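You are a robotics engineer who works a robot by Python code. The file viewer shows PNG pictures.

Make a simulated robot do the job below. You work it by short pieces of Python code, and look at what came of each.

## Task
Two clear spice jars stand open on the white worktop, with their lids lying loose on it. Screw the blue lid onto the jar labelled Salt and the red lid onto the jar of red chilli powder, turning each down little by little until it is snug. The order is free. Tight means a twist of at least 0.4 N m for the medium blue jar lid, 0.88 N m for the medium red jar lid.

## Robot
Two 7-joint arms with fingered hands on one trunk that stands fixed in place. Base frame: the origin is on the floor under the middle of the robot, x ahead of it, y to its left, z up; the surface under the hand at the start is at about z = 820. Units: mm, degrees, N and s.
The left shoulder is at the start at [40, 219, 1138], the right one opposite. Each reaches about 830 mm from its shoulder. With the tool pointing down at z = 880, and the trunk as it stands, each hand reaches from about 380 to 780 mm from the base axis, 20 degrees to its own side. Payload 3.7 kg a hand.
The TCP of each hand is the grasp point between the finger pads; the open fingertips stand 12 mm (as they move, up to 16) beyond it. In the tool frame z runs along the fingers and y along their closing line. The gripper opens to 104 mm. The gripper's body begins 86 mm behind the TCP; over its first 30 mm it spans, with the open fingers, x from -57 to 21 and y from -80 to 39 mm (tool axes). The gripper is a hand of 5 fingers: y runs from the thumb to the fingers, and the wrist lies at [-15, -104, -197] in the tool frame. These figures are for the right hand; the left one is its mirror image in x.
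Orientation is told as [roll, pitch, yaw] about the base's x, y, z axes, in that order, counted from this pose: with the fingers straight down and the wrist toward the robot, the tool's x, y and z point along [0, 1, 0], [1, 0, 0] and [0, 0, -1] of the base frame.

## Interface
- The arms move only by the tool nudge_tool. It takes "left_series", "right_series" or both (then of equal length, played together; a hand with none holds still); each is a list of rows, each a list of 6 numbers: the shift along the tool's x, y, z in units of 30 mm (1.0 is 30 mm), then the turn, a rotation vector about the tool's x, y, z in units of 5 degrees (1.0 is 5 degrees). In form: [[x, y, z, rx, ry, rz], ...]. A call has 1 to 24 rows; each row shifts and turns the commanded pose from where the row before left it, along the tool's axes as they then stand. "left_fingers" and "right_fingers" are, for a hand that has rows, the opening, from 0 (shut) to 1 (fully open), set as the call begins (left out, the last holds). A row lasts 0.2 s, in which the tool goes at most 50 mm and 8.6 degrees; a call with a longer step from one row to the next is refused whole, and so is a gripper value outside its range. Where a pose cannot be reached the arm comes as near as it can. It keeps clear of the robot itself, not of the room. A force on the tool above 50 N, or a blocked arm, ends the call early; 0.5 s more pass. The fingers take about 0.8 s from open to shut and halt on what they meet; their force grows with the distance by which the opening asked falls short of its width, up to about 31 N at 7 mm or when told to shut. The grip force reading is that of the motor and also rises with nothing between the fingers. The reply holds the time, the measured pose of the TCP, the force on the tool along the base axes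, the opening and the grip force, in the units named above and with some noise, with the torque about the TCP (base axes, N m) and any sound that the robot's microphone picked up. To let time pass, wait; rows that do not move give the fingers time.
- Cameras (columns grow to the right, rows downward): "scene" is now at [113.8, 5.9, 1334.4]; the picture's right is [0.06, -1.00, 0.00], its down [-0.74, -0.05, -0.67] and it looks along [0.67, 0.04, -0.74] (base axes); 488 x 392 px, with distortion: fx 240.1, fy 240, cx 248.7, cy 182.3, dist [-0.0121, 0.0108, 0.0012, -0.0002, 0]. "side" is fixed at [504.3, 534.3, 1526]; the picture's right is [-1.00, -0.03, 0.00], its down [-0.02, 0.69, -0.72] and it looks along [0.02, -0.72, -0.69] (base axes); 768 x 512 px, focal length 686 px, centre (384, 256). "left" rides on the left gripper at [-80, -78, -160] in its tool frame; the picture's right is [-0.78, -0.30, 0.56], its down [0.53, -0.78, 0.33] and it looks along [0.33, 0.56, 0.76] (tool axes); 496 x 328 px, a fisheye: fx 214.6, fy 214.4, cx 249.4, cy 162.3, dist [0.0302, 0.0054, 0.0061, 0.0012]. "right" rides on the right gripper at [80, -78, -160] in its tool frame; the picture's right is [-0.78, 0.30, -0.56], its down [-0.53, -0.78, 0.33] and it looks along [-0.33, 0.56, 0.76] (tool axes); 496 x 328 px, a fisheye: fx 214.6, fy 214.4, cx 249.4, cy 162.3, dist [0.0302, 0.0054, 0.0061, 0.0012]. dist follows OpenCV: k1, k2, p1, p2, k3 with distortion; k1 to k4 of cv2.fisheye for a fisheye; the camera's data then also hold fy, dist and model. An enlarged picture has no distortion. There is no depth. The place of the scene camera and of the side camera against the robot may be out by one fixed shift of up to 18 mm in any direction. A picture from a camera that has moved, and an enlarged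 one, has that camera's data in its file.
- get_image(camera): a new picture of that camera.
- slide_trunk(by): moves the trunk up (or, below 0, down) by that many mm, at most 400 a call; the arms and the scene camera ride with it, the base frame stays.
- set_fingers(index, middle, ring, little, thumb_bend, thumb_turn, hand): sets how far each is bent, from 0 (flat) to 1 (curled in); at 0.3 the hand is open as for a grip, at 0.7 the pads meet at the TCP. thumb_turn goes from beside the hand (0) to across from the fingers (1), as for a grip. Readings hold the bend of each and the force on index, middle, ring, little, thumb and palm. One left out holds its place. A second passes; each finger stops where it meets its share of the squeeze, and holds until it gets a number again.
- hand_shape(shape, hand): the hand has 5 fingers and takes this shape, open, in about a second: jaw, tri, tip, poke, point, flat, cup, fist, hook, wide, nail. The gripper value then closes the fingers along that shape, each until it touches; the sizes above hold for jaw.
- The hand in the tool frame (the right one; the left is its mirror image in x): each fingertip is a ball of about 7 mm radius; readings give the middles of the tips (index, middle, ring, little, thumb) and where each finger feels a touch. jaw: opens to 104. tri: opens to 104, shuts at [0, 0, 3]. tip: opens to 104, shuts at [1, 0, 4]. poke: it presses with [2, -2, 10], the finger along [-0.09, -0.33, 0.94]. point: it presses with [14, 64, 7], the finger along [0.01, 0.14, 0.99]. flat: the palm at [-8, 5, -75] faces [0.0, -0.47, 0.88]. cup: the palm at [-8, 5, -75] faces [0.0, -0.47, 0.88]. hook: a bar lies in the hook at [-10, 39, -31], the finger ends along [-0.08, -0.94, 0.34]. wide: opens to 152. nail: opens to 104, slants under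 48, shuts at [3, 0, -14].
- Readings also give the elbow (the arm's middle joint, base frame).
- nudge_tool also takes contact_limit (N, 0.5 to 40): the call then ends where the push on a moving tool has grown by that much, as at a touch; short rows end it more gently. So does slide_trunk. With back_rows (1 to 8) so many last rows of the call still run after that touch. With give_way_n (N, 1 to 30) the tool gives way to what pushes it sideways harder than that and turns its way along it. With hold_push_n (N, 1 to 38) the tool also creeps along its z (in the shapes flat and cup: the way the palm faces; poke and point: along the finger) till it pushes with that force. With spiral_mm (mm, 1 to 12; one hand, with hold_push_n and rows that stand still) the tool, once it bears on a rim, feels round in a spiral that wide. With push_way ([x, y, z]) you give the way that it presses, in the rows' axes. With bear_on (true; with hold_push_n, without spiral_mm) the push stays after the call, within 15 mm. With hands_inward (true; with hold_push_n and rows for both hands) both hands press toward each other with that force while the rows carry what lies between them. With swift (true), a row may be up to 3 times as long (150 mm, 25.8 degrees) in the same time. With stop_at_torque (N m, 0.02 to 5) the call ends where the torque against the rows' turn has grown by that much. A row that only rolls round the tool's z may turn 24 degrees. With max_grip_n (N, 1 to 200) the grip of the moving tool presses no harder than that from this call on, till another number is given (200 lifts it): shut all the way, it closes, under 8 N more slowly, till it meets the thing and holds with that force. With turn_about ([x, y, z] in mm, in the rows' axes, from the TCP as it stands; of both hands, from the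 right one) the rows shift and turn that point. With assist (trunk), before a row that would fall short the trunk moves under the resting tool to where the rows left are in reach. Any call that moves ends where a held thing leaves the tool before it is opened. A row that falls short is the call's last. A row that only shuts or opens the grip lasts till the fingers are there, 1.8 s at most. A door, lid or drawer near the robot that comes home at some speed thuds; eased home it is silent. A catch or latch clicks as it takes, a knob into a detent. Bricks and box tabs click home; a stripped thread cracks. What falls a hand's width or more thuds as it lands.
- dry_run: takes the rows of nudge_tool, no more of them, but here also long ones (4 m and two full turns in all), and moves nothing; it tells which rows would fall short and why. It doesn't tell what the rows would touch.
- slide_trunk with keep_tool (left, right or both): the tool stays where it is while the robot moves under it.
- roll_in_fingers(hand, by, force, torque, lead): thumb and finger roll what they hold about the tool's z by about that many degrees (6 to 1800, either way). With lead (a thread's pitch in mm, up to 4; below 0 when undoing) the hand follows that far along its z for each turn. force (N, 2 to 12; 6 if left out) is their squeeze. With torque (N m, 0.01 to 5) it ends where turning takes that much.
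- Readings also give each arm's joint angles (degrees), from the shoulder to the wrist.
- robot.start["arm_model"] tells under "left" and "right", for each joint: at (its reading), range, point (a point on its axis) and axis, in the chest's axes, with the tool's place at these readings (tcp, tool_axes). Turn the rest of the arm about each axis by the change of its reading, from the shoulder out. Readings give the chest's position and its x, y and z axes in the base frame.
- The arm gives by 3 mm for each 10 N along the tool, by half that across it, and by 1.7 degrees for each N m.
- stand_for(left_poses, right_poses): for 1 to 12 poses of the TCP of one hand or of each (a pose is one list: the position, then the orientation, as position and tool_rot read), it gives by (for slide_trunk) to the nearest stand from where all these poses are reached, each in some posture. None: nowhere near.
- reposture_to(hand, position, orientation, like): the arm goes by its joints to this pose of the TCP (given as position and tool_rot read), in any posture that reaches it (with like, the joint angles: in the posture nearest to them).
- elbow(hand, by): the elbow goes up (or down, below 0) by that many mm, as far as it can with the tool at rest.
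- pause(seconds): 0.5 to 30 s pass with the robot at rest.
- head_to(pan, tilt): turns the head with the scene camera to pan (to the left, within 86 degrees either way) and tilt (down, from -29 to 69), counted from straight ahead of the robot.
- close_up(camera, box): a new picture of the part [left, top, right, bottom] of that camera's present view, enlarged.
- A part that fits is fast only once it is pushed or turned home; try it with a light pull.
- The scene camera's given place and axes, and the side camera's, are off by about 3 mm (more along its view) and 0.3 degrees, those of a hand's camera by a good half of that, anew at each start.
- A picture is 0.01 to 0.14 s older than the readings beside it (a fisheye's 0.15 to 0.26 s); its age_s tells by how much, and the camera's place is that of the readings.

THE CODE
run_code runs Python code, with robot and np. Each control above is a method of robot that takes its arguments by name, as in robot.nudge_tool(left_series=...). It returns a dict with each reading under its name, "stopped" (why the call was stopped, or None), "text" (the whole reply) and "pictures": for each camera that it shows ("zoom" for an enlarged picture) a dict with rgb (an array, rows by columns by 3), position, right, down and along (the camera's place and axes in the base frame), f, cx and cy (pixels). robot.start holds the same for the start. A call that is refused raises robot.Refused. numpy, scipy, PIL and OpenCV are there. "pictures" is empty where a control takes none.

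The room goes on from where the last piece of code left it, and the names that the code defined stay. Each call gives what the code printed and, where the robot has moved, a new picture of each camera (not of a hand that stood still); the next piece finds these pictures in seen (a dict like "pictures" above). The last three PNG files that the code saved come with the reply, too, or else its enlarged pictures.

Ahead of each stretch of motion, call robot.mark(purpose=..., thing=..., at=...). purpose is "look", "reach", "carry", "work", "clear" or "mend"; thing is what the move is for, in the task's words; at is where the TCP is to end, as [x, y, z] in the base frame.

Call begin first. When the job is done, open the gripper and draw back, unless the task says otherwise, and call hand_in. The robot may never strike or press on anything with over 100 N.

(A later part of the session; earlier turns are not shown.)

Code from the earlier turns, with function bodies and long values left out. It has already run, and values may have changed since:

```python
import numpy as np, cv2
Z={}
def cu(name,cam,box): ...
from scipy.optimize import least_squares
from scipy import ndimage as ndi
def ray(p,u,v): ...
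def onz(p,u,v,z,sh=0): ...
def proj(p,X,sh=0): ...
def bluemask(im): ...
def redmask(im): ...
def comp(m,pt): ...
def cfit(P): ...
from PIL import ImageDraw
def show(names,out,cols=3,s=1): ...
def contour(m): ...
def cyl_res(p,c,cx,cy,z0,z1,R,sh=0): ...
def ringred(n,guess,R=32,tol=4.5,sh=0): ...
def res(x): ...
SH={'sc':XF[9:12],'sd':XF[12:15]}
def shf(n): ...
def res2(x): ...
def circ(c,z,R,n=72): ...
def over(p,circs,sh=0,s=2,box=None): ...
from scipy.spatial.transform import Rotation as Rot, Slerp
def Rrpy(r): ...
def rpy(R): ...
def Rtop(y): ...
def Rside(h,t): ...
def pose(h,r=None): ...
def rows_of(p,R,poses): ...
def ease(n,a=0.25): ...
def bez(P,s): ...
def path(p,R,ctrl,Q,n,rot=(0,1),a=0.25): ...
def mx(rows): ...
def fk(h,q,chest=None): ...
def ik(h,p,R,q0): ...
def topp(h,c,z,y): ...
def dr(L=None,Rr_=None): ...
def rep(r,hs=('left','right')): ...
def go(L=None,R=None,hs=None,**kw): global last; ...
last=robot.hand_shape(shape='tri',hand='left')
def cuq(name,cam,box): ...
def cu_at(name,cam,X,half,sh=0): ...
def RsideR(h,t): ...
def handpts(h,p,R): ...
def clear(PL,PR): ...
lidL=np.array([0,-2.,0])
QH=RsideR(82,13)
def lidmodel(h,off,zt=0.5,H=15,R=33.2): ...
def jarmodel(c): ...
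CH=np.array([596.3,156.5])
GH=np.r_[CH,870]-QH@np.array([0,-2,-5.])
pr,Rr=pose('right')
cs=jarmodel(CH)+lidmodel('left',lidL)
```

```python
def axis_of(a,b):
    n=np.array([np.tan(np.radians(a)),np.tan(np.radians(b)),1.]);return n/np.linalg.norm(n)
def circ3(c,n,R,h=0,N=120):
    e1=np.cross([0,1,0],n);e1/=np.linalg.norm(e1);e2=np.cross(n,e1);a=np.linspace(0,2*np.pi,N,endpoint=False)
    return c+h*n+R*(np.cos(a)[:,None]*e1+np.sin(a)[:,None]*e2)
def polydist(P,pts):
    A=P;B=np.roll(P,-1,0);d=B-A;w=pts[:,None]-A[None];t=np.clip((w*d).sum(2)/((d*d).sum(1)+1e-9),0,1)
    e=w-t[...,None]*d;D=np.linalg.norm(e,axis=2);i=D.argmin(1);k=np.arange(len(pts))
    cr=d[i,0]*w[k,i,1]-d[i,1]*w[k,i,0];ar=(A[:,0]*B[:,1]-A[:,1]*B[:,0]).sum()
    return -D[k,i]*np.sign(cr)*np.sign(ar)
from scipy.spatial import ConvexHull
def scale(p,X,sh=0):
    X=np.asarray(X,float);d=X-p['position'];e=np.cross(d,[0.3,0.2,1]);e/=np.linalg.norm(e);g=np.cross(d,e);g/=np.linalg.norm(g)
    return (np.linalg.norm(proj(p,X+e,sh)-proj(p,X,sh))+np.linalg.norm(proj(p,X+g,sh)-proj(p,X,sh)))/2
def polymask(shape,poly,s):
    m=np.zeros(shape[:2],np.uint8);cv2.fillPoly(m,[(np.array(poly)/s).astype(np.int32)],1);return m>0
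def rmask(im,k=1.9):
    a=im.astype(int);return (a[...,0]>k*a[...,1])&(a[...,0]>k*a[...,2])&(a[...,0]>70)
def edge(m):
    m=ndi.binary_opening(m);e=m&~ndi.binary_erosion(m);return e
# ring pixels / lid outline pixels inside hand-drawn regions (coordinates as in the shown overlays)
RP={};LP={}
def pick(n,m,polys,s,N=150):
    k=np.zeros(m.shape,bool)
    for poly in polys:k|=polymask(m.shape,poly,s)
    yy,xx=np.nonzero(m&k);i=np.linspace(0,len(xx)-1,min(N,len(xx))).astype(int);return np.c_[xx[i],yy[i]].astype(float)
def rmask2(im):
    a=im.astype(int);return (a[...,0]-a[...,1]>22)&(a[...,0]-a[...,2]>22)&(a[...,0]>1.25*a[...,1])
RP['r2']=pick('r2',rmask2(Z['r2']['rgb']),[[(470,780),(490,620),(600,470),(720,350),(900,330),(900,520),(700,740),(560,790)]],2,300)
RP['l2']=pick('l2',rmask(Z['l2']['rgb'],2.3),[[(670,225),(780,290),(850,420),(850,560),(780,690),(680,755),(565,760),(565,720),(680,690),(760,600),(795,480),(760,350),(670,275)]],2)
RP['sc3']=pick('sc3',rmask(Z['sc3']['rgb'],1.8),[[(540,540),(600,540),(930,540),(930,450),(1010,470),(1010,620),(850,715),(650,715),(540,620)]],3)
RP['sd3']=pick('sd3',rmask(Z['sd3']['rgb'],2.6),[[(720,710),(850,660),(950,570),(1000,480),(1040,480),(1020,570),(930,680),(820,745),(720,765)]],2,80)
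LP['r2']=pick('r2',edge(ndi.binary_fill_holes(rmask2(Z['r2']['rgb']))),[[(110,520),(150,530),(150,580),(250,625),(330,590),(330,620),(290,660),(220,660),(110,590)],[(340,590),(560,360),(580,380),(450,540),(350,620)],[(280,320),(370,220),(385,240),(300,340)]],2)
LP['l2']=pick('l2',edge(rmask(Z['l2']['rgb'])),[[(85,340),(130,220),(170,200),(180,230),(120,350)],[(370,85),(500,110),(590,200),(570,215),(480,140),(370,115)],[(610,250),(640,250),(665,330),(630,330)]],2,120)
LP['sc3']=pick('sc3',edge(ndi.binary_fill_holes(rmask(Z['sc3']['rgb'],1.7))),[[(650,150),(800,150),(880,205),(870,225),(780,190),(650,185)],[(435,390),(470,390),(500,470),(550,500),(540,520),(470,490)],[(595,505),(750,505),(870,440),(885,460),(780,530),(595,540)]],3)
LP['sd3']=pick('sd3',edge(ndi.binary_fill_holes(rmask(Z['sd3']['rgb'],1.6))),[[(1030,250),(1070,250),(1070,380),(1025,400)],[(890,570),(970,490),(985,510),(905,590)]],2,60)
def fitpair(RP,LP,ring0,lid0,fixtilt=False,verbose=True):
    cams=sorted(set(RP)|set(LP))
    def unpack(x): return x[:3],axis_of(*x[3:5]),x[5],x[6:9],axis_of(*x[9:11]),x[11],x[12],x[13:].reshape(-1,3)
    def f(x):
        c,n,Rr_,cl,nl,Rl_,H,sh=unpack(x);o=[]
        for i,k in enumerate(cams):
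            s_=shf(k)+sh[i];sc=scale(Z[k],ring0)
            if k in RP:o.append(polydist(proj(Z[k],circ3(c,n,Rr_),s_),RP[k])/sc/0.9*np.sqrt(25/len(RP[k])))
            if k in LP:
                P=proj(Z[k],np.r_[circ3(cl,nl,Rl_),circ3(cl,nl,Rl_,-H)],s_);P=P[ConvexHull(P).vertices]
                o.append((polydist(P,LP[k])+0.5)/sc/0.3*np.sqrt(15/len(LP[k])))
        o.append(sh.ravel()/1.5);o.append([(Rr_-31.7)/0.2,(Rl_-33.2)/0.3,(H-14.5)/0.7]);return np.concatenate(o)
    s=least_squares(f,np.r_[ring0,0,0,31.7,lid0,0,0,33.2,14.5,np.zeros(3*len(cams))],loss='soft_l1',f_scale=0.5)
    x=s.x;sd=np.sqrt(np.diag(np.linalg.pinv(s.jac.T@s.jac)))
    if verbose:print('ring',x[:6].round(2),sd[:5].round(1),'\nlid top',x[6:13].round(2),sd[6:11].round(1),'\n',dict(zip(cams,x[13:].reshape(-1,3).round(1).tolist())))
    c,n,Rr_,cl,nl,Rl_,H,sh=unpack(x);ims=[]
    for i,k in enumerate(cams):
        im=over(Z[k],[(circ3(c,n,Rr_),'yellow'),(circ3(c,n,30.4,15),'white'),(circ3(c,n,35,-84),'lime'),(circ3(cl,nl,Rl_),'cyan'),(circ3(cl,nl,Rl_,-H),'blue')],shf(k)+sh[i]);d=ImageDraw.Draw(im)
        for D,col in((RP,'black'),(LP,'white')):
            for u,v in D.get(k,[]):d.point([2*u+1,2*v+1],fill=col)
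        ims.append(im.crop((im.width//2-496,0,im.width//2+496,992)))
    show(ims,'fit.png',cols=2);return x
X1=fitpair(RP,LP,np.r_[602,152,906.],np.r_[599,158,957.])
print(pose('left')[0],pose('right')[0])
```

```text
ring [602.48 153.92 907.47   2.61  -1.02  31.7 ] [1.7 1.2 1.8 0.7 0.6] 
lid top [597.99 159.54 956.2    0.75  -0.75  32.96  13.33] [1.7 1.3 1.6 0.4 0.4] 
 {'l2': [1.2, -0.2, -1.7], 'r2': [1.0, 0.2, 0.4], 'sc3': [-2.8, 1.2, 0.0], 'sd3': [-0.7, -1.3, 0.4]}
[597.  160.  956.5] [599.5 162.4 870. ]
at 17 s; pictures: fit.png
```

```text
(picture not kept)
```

```python
def level(n):
    v=np.cross(n,[0,0,1.]);return Rot.from_rotvec(v).as_matrix()
n=axis_of(2.7,-1.3);B=X1[:3]-87*n;Bn=B.copy();Bn[2]-=1.9
pr,Rr=pose('right');D=level(n);pr2=Bn+D@(pr-B);Rr2=D@Rr
pl,Rl=pose('left');Dl=level(axis_of(0.5,-0.6));top=X1[6:9]
topn=np.r_[B[:2],939.5];pl2=topn+Dl@(pl-top);Rl2=Dl@Rl
print(B,pr2,pl2,rpy(Rr2),rpy(Rl2))
robot.mark(purpose='carry',thing='red lid',at=[float(a) for a in pl2])
go(L=rows_of(pl,Rl,path(pl,Rl,[pl2],Rl2,5,a=0.45))+[[0]*6]*2,R=rows_of(pr,Rr,path(pr,Rr,[pr2],Rr2,5,a=0.45))+[[0]*6]*2)
print(last.get('right_mean force'))
J=B[:2].copy()
cs=jarmodel(J)+[(circ(J,939.5,33),'cyan'),(circ(J,925.5,33),'blue')]
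cu_at('r4','right',[*J,920],72);cu_at('l4','left',[*J,925],55);cu_at('sc4','scene',[*J,900],41,SH['sc']);cu_at('sd4','side',[*J,900],75,SH['sd'])
show([over('r4',cs),over('l4',cs)],'a.png',cols=2)
over('sc4',cs,s=3).save('b.png');over('sd4',cs).save('c.png')
```

```text
[598.37814524 155.89499507 820.58492392] [597.17611494 163.51827116 867.93798653] [597.38370048 156.35622072 939.78539763] [76.09352394 -3.35415965 -8.06950734] [-0.29569856  0.60505904 80.09633474]
t 18.4 stopped: None
left [598.0, 157.6, 938.6] [-0.2, 0.5, 80.1] F [-1.4, 0.1, -0.7] T [-0.01, 0.0, 0.0] open 58.9 grip 14.2 [6.2, 6.7, 0.1, 0.0, 13.0, 0.0]
right [598.4, 164.0, 868.0] [76.2, -2.7, -8.1] F [0.5, 0.6, 1.3] T [-0.03, 0.03, 0.0] open 56.0 grip 31.0 [17.1, 9.2, 4.2, 2.3, 31.5, 0.0]
  >> left joints allow a turn about the tool's z of: [110.0, -30.0] | right joints allow a turn about the tool's z of: [110.0, -60.0]
[0.56, 0.83, 1.42]
at 18 s; pictures: scene, left, side, a.png, b.png, c.png
```

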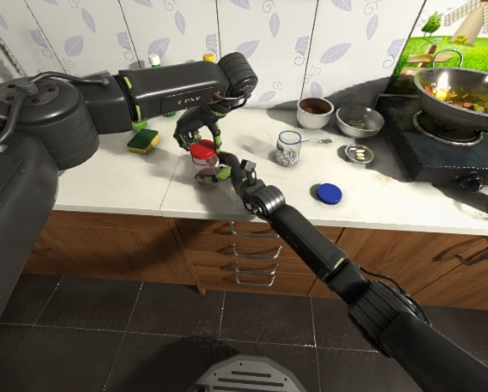

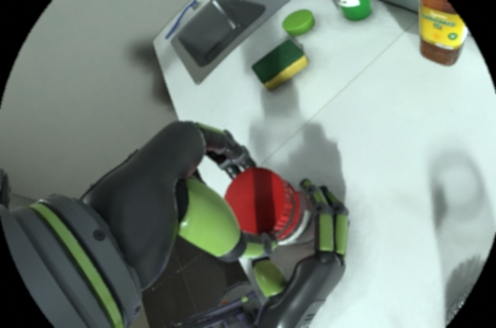

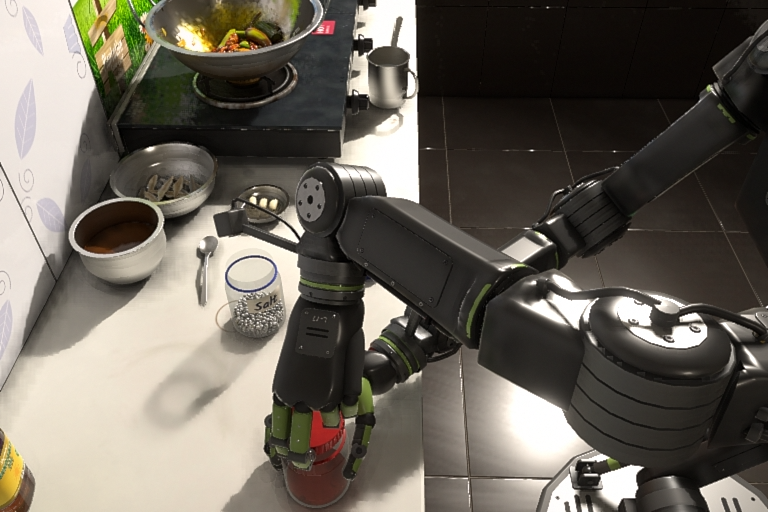

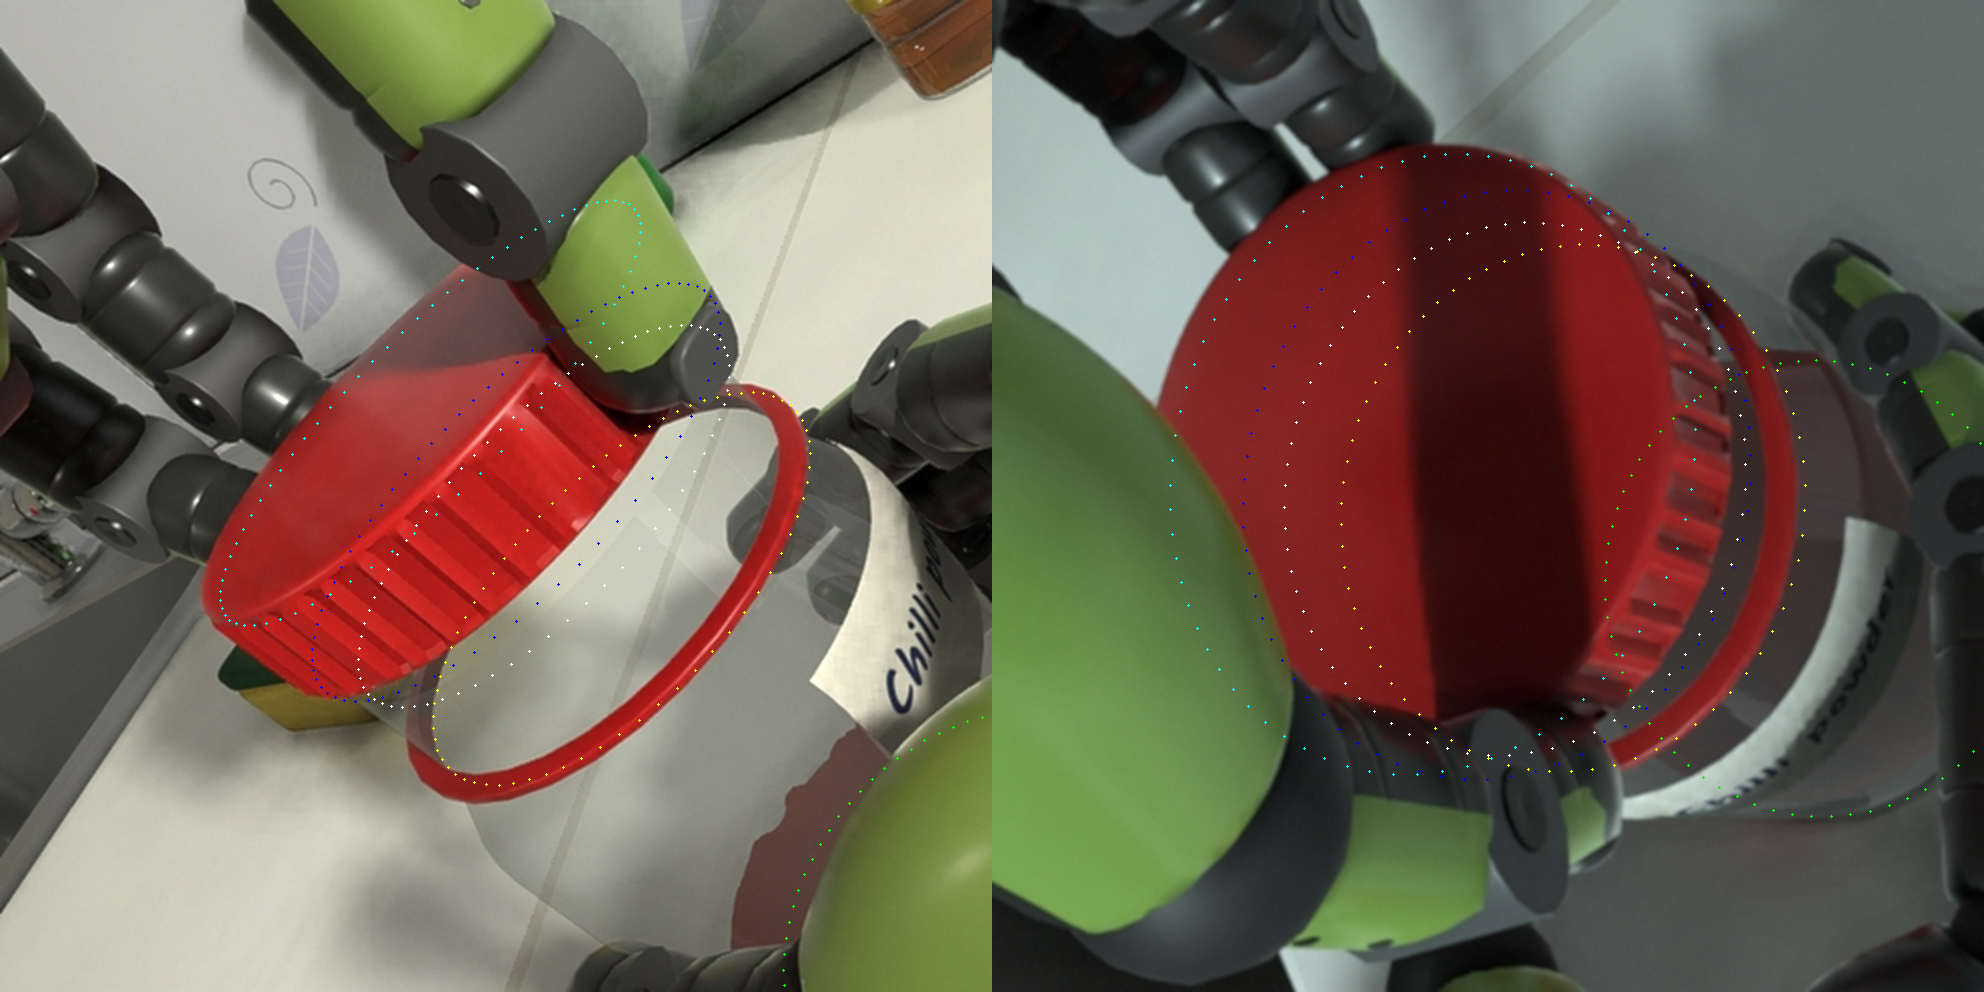

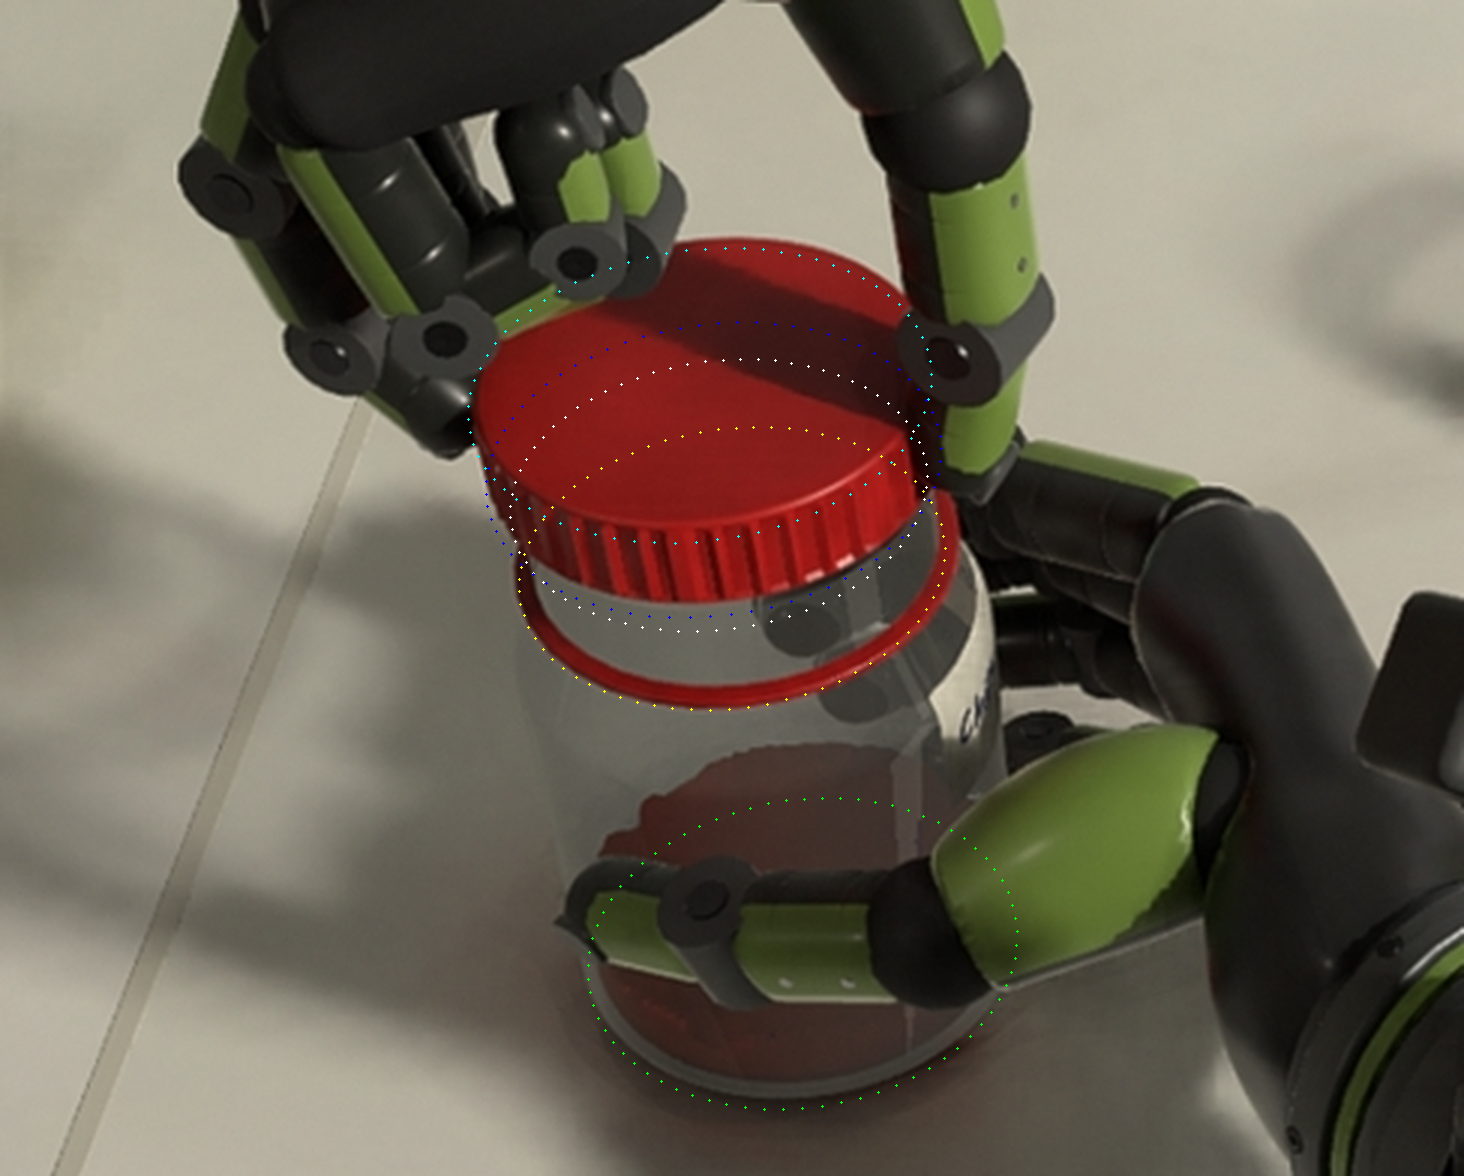

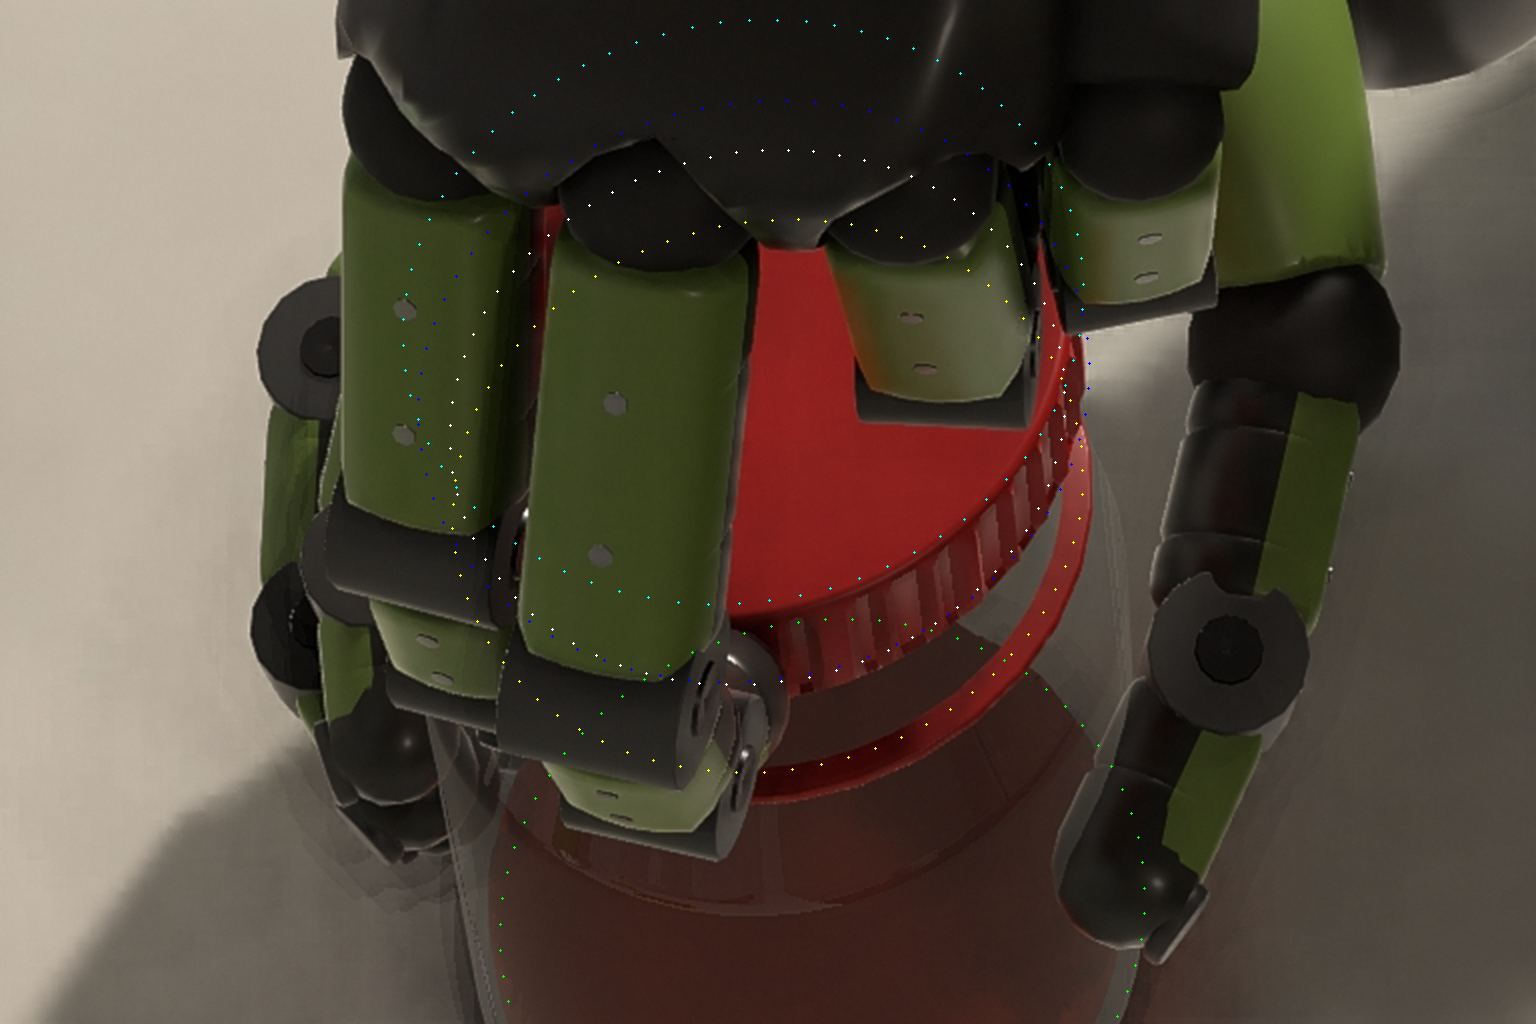

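```python
robot.mark(purpose='carry',thing='red lid',at=[598.0,157.5,927.0])
go(L=[[0,0,2.5/30,0,0,0]]*7,contact_limit=4,hs=['left','right'])
print(last['left_fingertips'],last.get('left_touch'))
cu_at('r5','right',[*J,915],72);cu_at('sc5','scene',[*J,900],41,SH['sc'])
```

```text
t 20.4 stopped: stopped in row 7 (left hand): the force on the tool changed by as much as was asked; the commanded pose now lies on the row's line, as far along as the tool got
left [599.1, 156.1, 926.8] [-0.2, 0.4, 80.1] F [-0.5, 0.0, 1.1] T [0.06, -0.01, -0.03] open 59.0 grip 13.9 [6.5, 6.9, 0.0, 0.0, 13.8, 0.1]
right [598.3, 163.6, 867.6] [76.1, -3.0, -8.0] F [0.8, -0.1, 1.5] T [-0.07, -0.09, 0.02] open 55.4 grip 31.2 [18.9, 10.7, 3.6, 1.6, 33.0, 0.0]
  >> left joints allow a turn about the tool's z of: [110.0, -30.0] | stopped in row 7 (left hand): the force on the tool changed by as much as was asked; the commanded pose now lies on the row's line, as far along as the tool got
[[-8.9, 36.0, 4.4], [8.9, 35.3, 2.6], [25.3, -5.3, -64.8], [36.8, -5.6, -71.3], [-0.4, -39.1, 2.8]] [[-7.0, 29.8, 4.1], [8.2, 30.1, 3.9], None, None, [0.3, -34.1, 2.0]]
at 20 s; pictures: scene, left, side, 083_zoom.png, 085_zoom.png
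```

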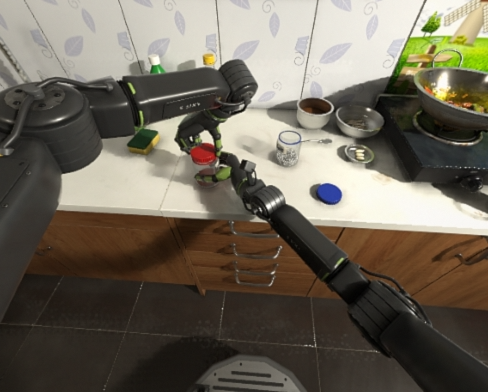

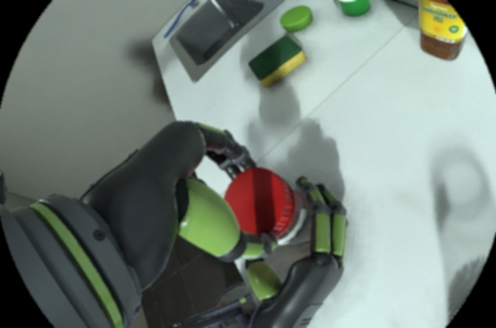

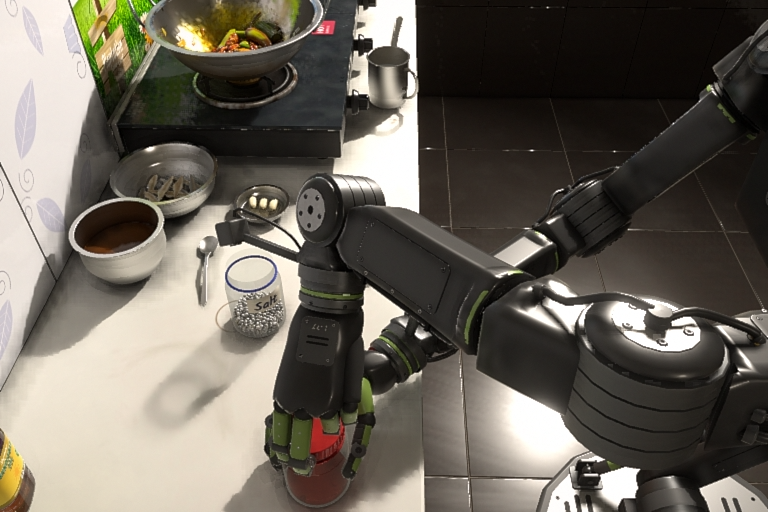

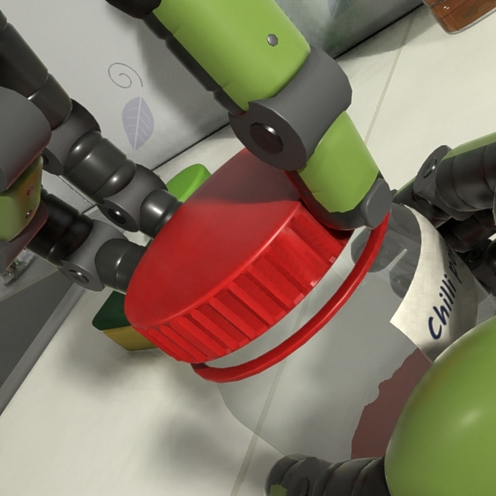

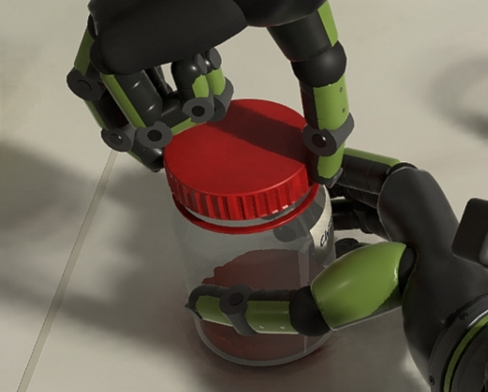

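```python
def turnrows(h,deg,n,a=0.2):
    ax=pose(h)[1].T@np.array([0,0,-1.]);e=np.diff(np.r_[0,ease(n,a)])*deg
    return [[0,0,0,*map(float,ax*d/5)] for d in e]
rows=turnrows('left',100,16);print(mx(rows))
t=robot.dry_run(left_series=rows)['text'];print(t.split('\n')[0])
if t.startswith('every'):
    robot.mark(purpose='work',thing='red lid',at=[599.0,156.0,926.0])
    go(L=rows,hs=['left','right'],turn_about=[0,-1,0],hold_push_n=4,stop_at_torque=0.3)
    print(last['left_fingertips'],last.get('left_touch'))
    cu_at('r6','right',[*J,915],72);cu_at('sc6','scene',[*J,900],41,SH['sc'])
```

```text
(np.float64(0.0), np.float64(7.804878048780495))
every row is in reach
t 24.1 stopped: None
left [601.4, 154.6, 925.5] [-0.6, -0.1, -20.0] F [-0.6, -1.4, 4.3] T [0.03, 0.0, 0.06] open 58.4 grip 13.7 [6.4, 6.7, 0.0, 0.1, 13.4, 0.0]
right [598.5, 164.2, 867.5] [76.1, -3.0, -8.1] F [0.5, 0.9, 1.3] T [-0.07, -0.05, -0.08] open 54.9 grip 30.9 [18.3, 10.9, 3.6, 2.1, 33.8, 0.1]
  >> left joints allow a turn about the tool's z of: [10.0, -130.0]
[[-8.9, 36.0, 4.4], [9.2, 35.4, 3.9], [25.3, -5.3, -66.0], [36.8, -5.6, -71.3], [-0.4, -39.1, 2.8]] [[-6.7, 30.1, 4.5], [8.6, 30.1, 4.7], None, None, [-0.2, -34.0, 2.7]]
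at 24 s; pictures: scene, left, side, 090_zoom.png, 092_zoom.png
```

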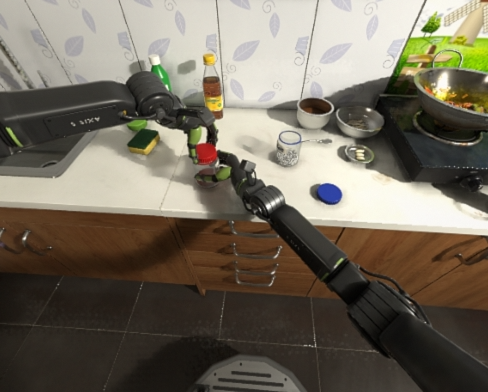

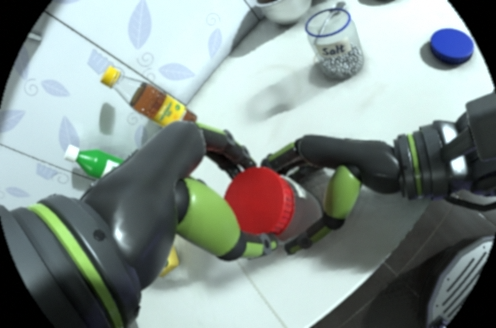

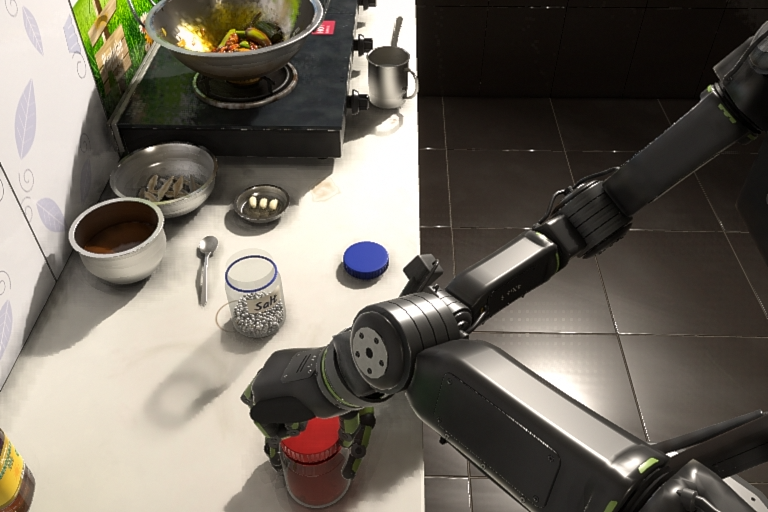

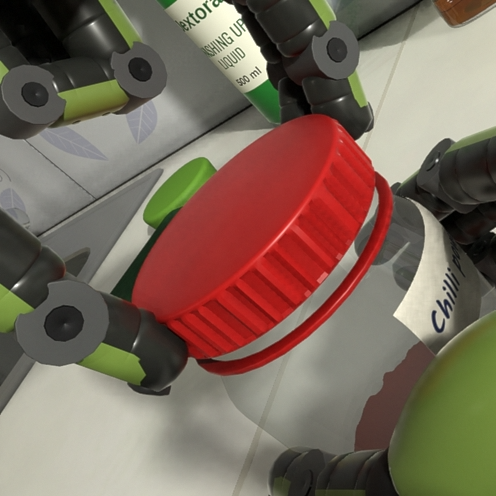

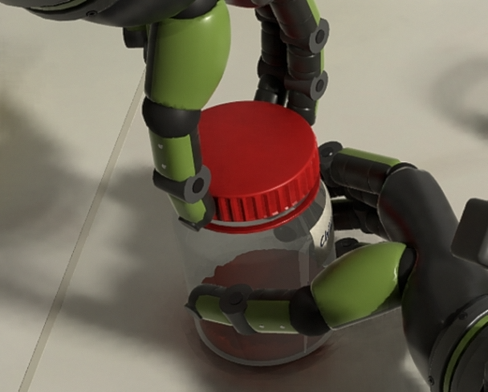

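```python
def regrip(h,deg,n,grip,about,op=0.8,dz=0):
    key='L' if h=='left' else 'R'
    rows=turnrows(h,-deg,n,a=0.35)
    for r_ in rows: r_[2]=dz/30/n
    go(**{key:[[0]*6]+rows,h+'_fingers':op},turn_about=about)
    assert not last['stopped']
    go(**{key:[[0]*6]*2,h+'_fingers':0.0},max_grip_n=grip,hs=['left','right'])
    print(last.get(h+'_touch'))
robot.mark(purpose='work',thing='red lid',at=[599.0,156.0,924.0])
regrip('left',105,14,16,[0,-1,0])
if np.linalg.norm(last['left_force'])<8:
    go(L=turnrows('left',105,16),hs=['left','right'],turn_about=[0,-1,0],hold_push_n=4,stop_at_torque=0.3)
    print(last.get('left_touch'))
cu_at('r7','right',[*J,915],72);
```

```text
t 28.4 stopped: None
left [598.6, 156.7, 924.1] [-0.3, -0.2, 85.0] F [-0.3, 0.2, 0.5] T [-0.01, 0.03, 0.03] open 84.9 grip 0.0 [0.0, 0.0, 0.1, 0.1, 0.0, 0.1]
  >> left joints allow a turn about the tool's z of: [120.0, -30.0]
t 30.1 stopped: None
left [598.7, 156.4, 923.6] [-0.3, -0.3, 84.9] F [0.8, -0.1, 0.0] T [-0.02, 0.01, 0.01] open 57.6 grip 16.4 [6.8, 6.9, 0.1, 0.0, 14.3, 0.0]
right [598.4, 163.9, 867.8] [76.1, -3.0, -8.2] F [-0.2, 0.3, 1.4] T [-0.04, -0.05, 0.03] open 54.7 grip 30.5 [17.6, 10.5, 4.0, 3.1, 34.6, 0.0]
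  >> left joints allow a turn about the tool's z of: [120.0, -30.0]
[[-7.0, 31.9, 3.8], [8.1, 31.1, 4.2], None, None, [0.1, -34.1, 2.9]]
t 33.7 stopped: None
left [599.3, 155.2, 921.6] [-0.7, -0.5, -19.6] F [-0.4, -1.2, 3.5] T [0.03, 0.08, 0.1] open 57.2 grip 16.1 [7.5, 7.9, 0.1, 0.0, 16.2, 0.0]
right [598.4, 164.5, 867.7] [76.0, -3.0, -8.1] F [1.3, 1.5, 1.5] T [-0.08, -0.04, -0.03] open 54.6 grip 31.1 [18.2, 11.1, 4.1, 3.3, 34.5, 0.0]
  >> left joints allow a turn about the tool's z of: [10.0, -130.0]
[[-7.2, 29.7, 3.9], [7.0, 30.4, 4.0], None, None, [-1.4, -34.2, 3.2]]
at 34 s; pictures: scene, left, side, 098_zoom.png
```

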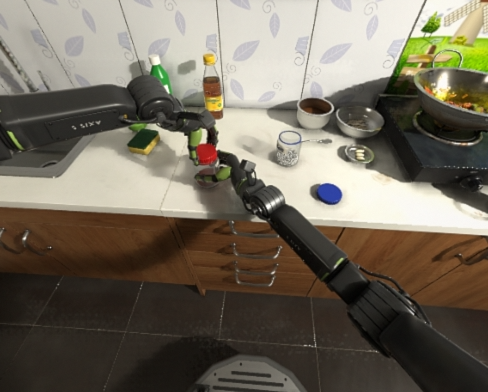

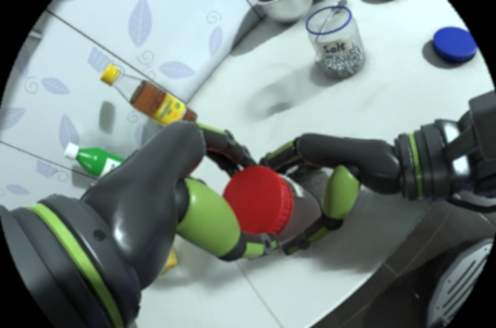

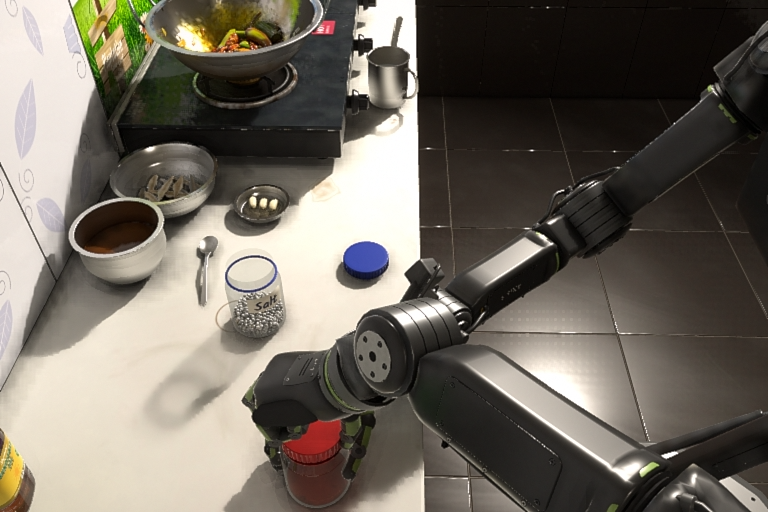

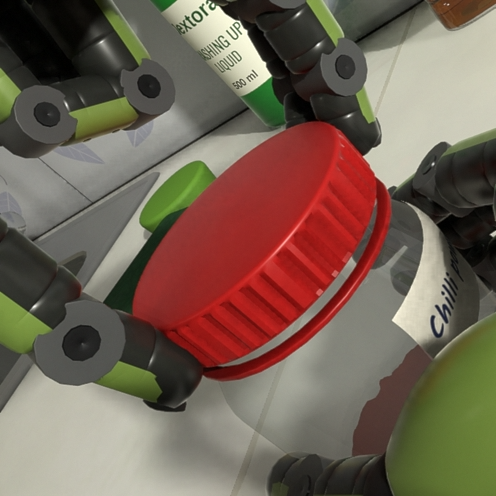

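```python
def cmdpose(h):
    p,R=pose(h);F=np.array(last[h+'_force']);T=np.array(last[h+'_wrist_torque'])
    Ft=R.T@F;return p-R@(Ft*[0.15,0.15,0.3]),Rot.from_rotvec(-T*1.7,degrees=True).as_matrix()@R
def regrip(h,c,z,yaw,n,grip,about,op=0.8):
    key='L' if h=='left' else 'R';about=np.array(about,float)
    p,R=cmdpose(h);Q=Rtop(yaw);c0=p+R@about
    P=[(q-Qq@about,Qq) for q,Qq in path(c0,R,[np.r_[c,z]],Q,n,a=0.3)]
    rows=rows_of(p,R,P);assert mx(rows)[1]<8.6,mx(rows)
    go(**{key:[[0]*6]+rows,h+'_fingers':op})
    assert not last['stopped']
    go(**{key:[[0]*6]*2,h+'_fingers':0.0},max_grip_n=grip,hs=['left','right'])
    print(last.get(h+'_touch'))
J=np.array([598.4,155.6])
robot.mark(purpose='work',thing='red lid',at=[598.5,156.5,922.0])
regrip('left',J,922.8,85,18,16,[0,-1,0])
if np.linalg.norm(last['left_force'])<8:
    go(L=turnrows('left',105,20),hs=['left','right'],turn_about=[0,-1,0],hold_push_n=3,stop_at_torque=0.3)
    print(last.get('left_touch'))
cu_at('r8','right',[*J,915],72);
```

```text
t 38.8 stopped: None
left [599.4, 156.4, 921.6] [0.2, -0.3, 84.7] F [-0.2, -0.5, -0.4] T [-0.02, 0.02, 0.0] open 85.1 grip 0.0 [0.1, 0.0, 0.1, 0.0, 0.1, 0.1]
  >> left joints allow a turn about the tool's z of: [120.0, -20.0]
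t 40.5 stopped: None
left [599.4, 156.6, 921.5] [0.3, -0.3, 84.6] F [1.0, 1.1, -0.6] T [0.0, -0.02, -0.02] open 63.3 grip 3.0 [1.0, 0.1, 0.0, 0.1, 0.4, 0.1]
right [598.4, 163.6, 867.7] [76.2, -2.9, -8.1] F [0.4, -0.6, 1.3] T [-0.03, -0.03, 0.03] open 54.2 grip 31.3 [17.7, 10.5, 3.7, 2.8, 34.0, 0.1]
  >> left joints allow a turn about the tool's z of: [120.0, -20.0]
[[-5.9, 29.6, 3.9], None, None, None, [0.3, -36.5, 2.7]]
t 43.3 stopped: stopped in row 12 (left hand): the torque grew by the amount asked; the commanded pose is now the measured one
left [600.1, 155.7, 920.5] [0.5, -0.2, 33.3] F [1.9, -2.3, 1.0] T [-0.03, 0.02, 0.26] open 56.9 grip 15.9 [7.7, 8.6, 0.0, 0.0, 16.4, 0.0]
right [599.6, 163.4, 867.5] [75.7, -3.4, -9.0] F [-1.7, 2.1, 1.6] T [-0.09, -0.13, -0.3] open 53.8 grip 31.0 [16.9, 10.0, 3.4, 3.9, 36.6, 0.0]
  >> left joints allow a turn about the tool's z of: [60.0, -80.0] | stopped in row 12 (left hand): the torque grew by the amount asked; the commanded pose is now the measured one
[[-6.7, 29.0, 3.9], [9.3, 28.4, 4.0], None, None, [-1.9, -34.8, 2.7]]
at 43 s; pictures: scene, left, side, 104_zoom.png
```

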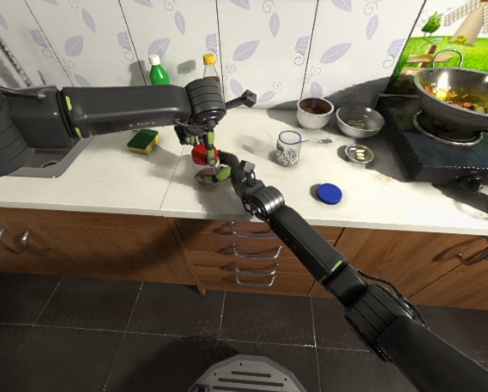

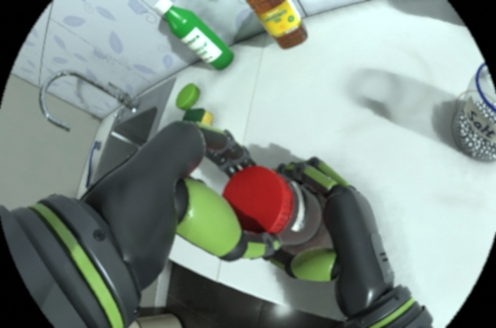

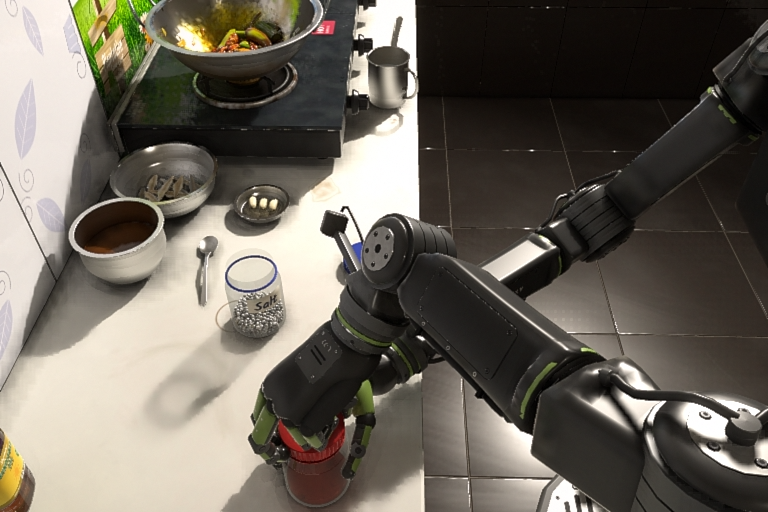

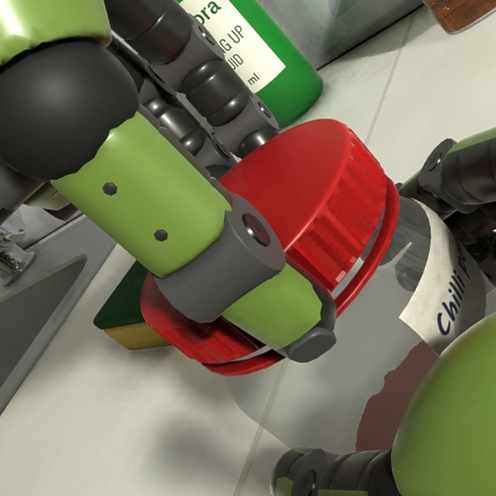

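```python
robot.mark(purpose='work',thing='red lid',at=[600.0,155.7,920.5])
go(L=[[0]*6]*3,left_fingers=0.0,max_grip_n=200,hs=['left','right'])
T0=last['left_wrist_torque'][2]
go(L=turnrows('left',40,24,a=0.05),hs=['left','right'],turn_about=[0,-1,0],stop_at_torque=float(1.03-T0))
print(last['left_fingertips'],last.get('left_touch'));print(last['right_fingertips'],last.get('right_touch'))
cu_at('r9','right',[*J,915],72);cu_at('sc9','scene',[*J,900],41,SH['sc']);
```

```text
t 44.0 stopped: None
left [600.0, 156.1, 920.5] [0.4, -0.1, 33.4] F [1.6, -2.1, 1.6] T [0.0, 0.08, 0.33] open 51.2 grip 31.2 [13.6, 15.4, 0.0, 0.1, 30.8, 0.0]
right [599.6, 163.7, 867.3] [75.6, -3.4, -9.1] F [-1.7, 1.5, 0.8] T [-0.12, -0.15, -0.36] open 53.8 grip 31.4 [16.9, 10.2, 3.5, 3.1, 36.6, 0.1]
  >> left joints allow a turn about the tool's z of: [60.0, -80.0]
t 51.6 stopped: stopped in row 16 (left hand): the torque grew by the amount asked; the commanded pose is now the measured one
left [599.1, 149.5, 919.2] [-0.1, 0.0, 9.8] F [1.9, -4.7, -0.1] T [0.02, 0.05, 0.77] open 48.7 grip 31.3 [12.3, 18.0, 0.0, 0.1, 31.9, 0.0]
right [600.8, 165.1, 867.8] [75.5, -3.4, -11.6] F [-3.1, 3.1, 3.1] T [-0.16, -0.11, -0.82] open 48.5 grip 30.0 [13.9, 6.4, 2.8, 5.0, 36.4, 0.0]
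  >> left joints allow a turn about the tool's z of: [40.0, -100.0] | stopped in row 16 (left hand): the torque grew by the amount asked; the commanded pose is now the measured one
[[-11.3, 31.9, 4.2], [7.9, 34.1, 3.8], [24.8, -3.6, -66.0], [36.9, -6.2, -71.3], [0.7, -38.7, 3.1]] [[-8.7, 27.4, 4.0], [8.5, 30.4, 3.3], None, None, [1.7, -34.5, 2.8]]
[[6.1, 34.7, 2.9], [-10.2, 34.9, 4.0], [-28.7, 37.1, -0.4], [-42.8, 35.8, -11.9], [3.4, -36.5, 3.2]] [[5.8, 31.1, 2.3], [-10.5, 30.8, 3.4], [-28.1, 31.9, -0.7], [-41.0, 31.7, -11.6], [2.5, -31.8, -0.8]]
at 52 s; pictures: scene, right, left, side, 109_zoom.png, 111_zoom.png
```

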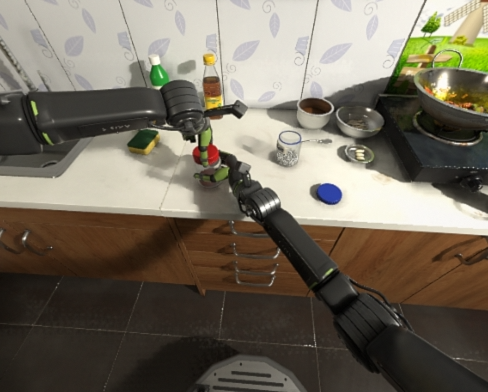

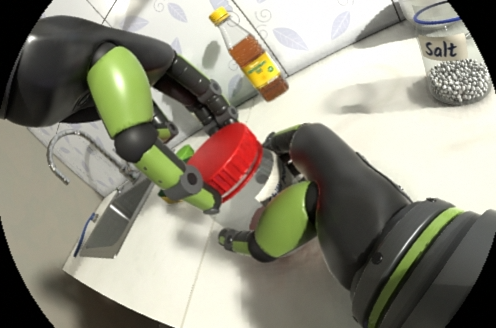

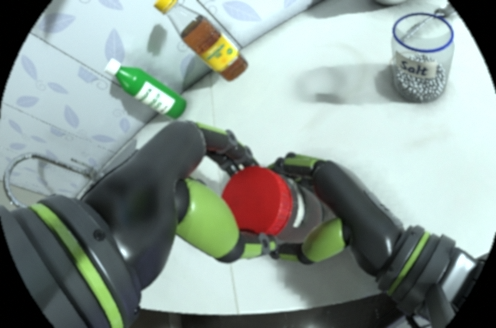

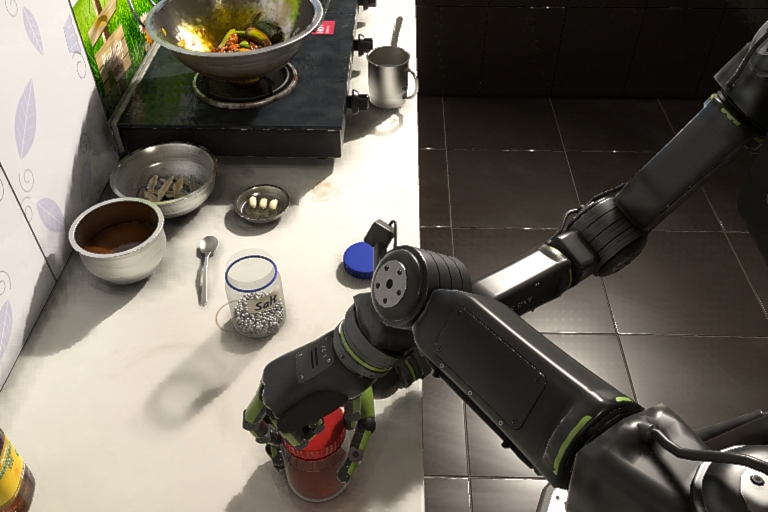

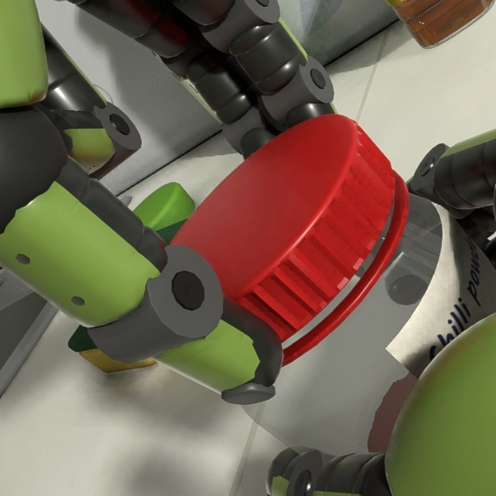

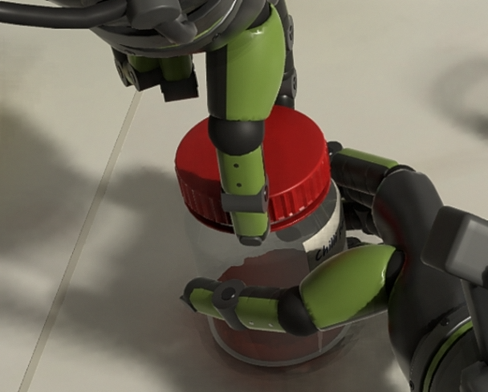

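```python
robot.mark(purpose='work',thing='red lid',at=[599.0,149.5,919.0])
go(L=turnrows('left',4.5,3,a=0.05)+[[0]*6],hs=['left','right'],turn_about=[0,-1.5,0])
print(last.get('left_touch'));print(last.get('right_touch'))
cu_at('r10','right',[*J,915],72);cu_at('sc10','scene',[*J,900],41,SH['sc']);
```

```text
t 52.5 stopped: None
left [599.1, 149.7, 919.1] [0.1, 0.0, 5.9] F [1.4, -5.0, 0.4] T [0.01, 0.08, 0.87] open 48.8 grip 31.1 [14.1, 16.2, 0.0, 0.0, 32.1, 0.0]
right [601.0, 165.6, 867.6] [75.4, -3.4, -11.9] F [-1.7, 5.1, 1.6] T [-0.17, -0.09, -0.9] open 48.8 grip 30.8 [14.0, 6.5, 3.3, 4.1, 36.0, 0.0]
  >> left joints allow a turn about the tool's z of: [40.0, -100.0]
[[-8.7, 29.6, 4.0], [7.0, 29.6, 3.7], None, None, [-1.1, -35.2, 3.7]]
[[4.8, 31.6, 1.2], [-11.7, 30.1, 3.4], [-28.1, 31.8, -1.4], [-42.3, 32.3, -11.5], [1.6, -31.7, -0.5]]
at 53 s; pictures: scene, left, side, 115_zoom.png, 117_zoom.png
```

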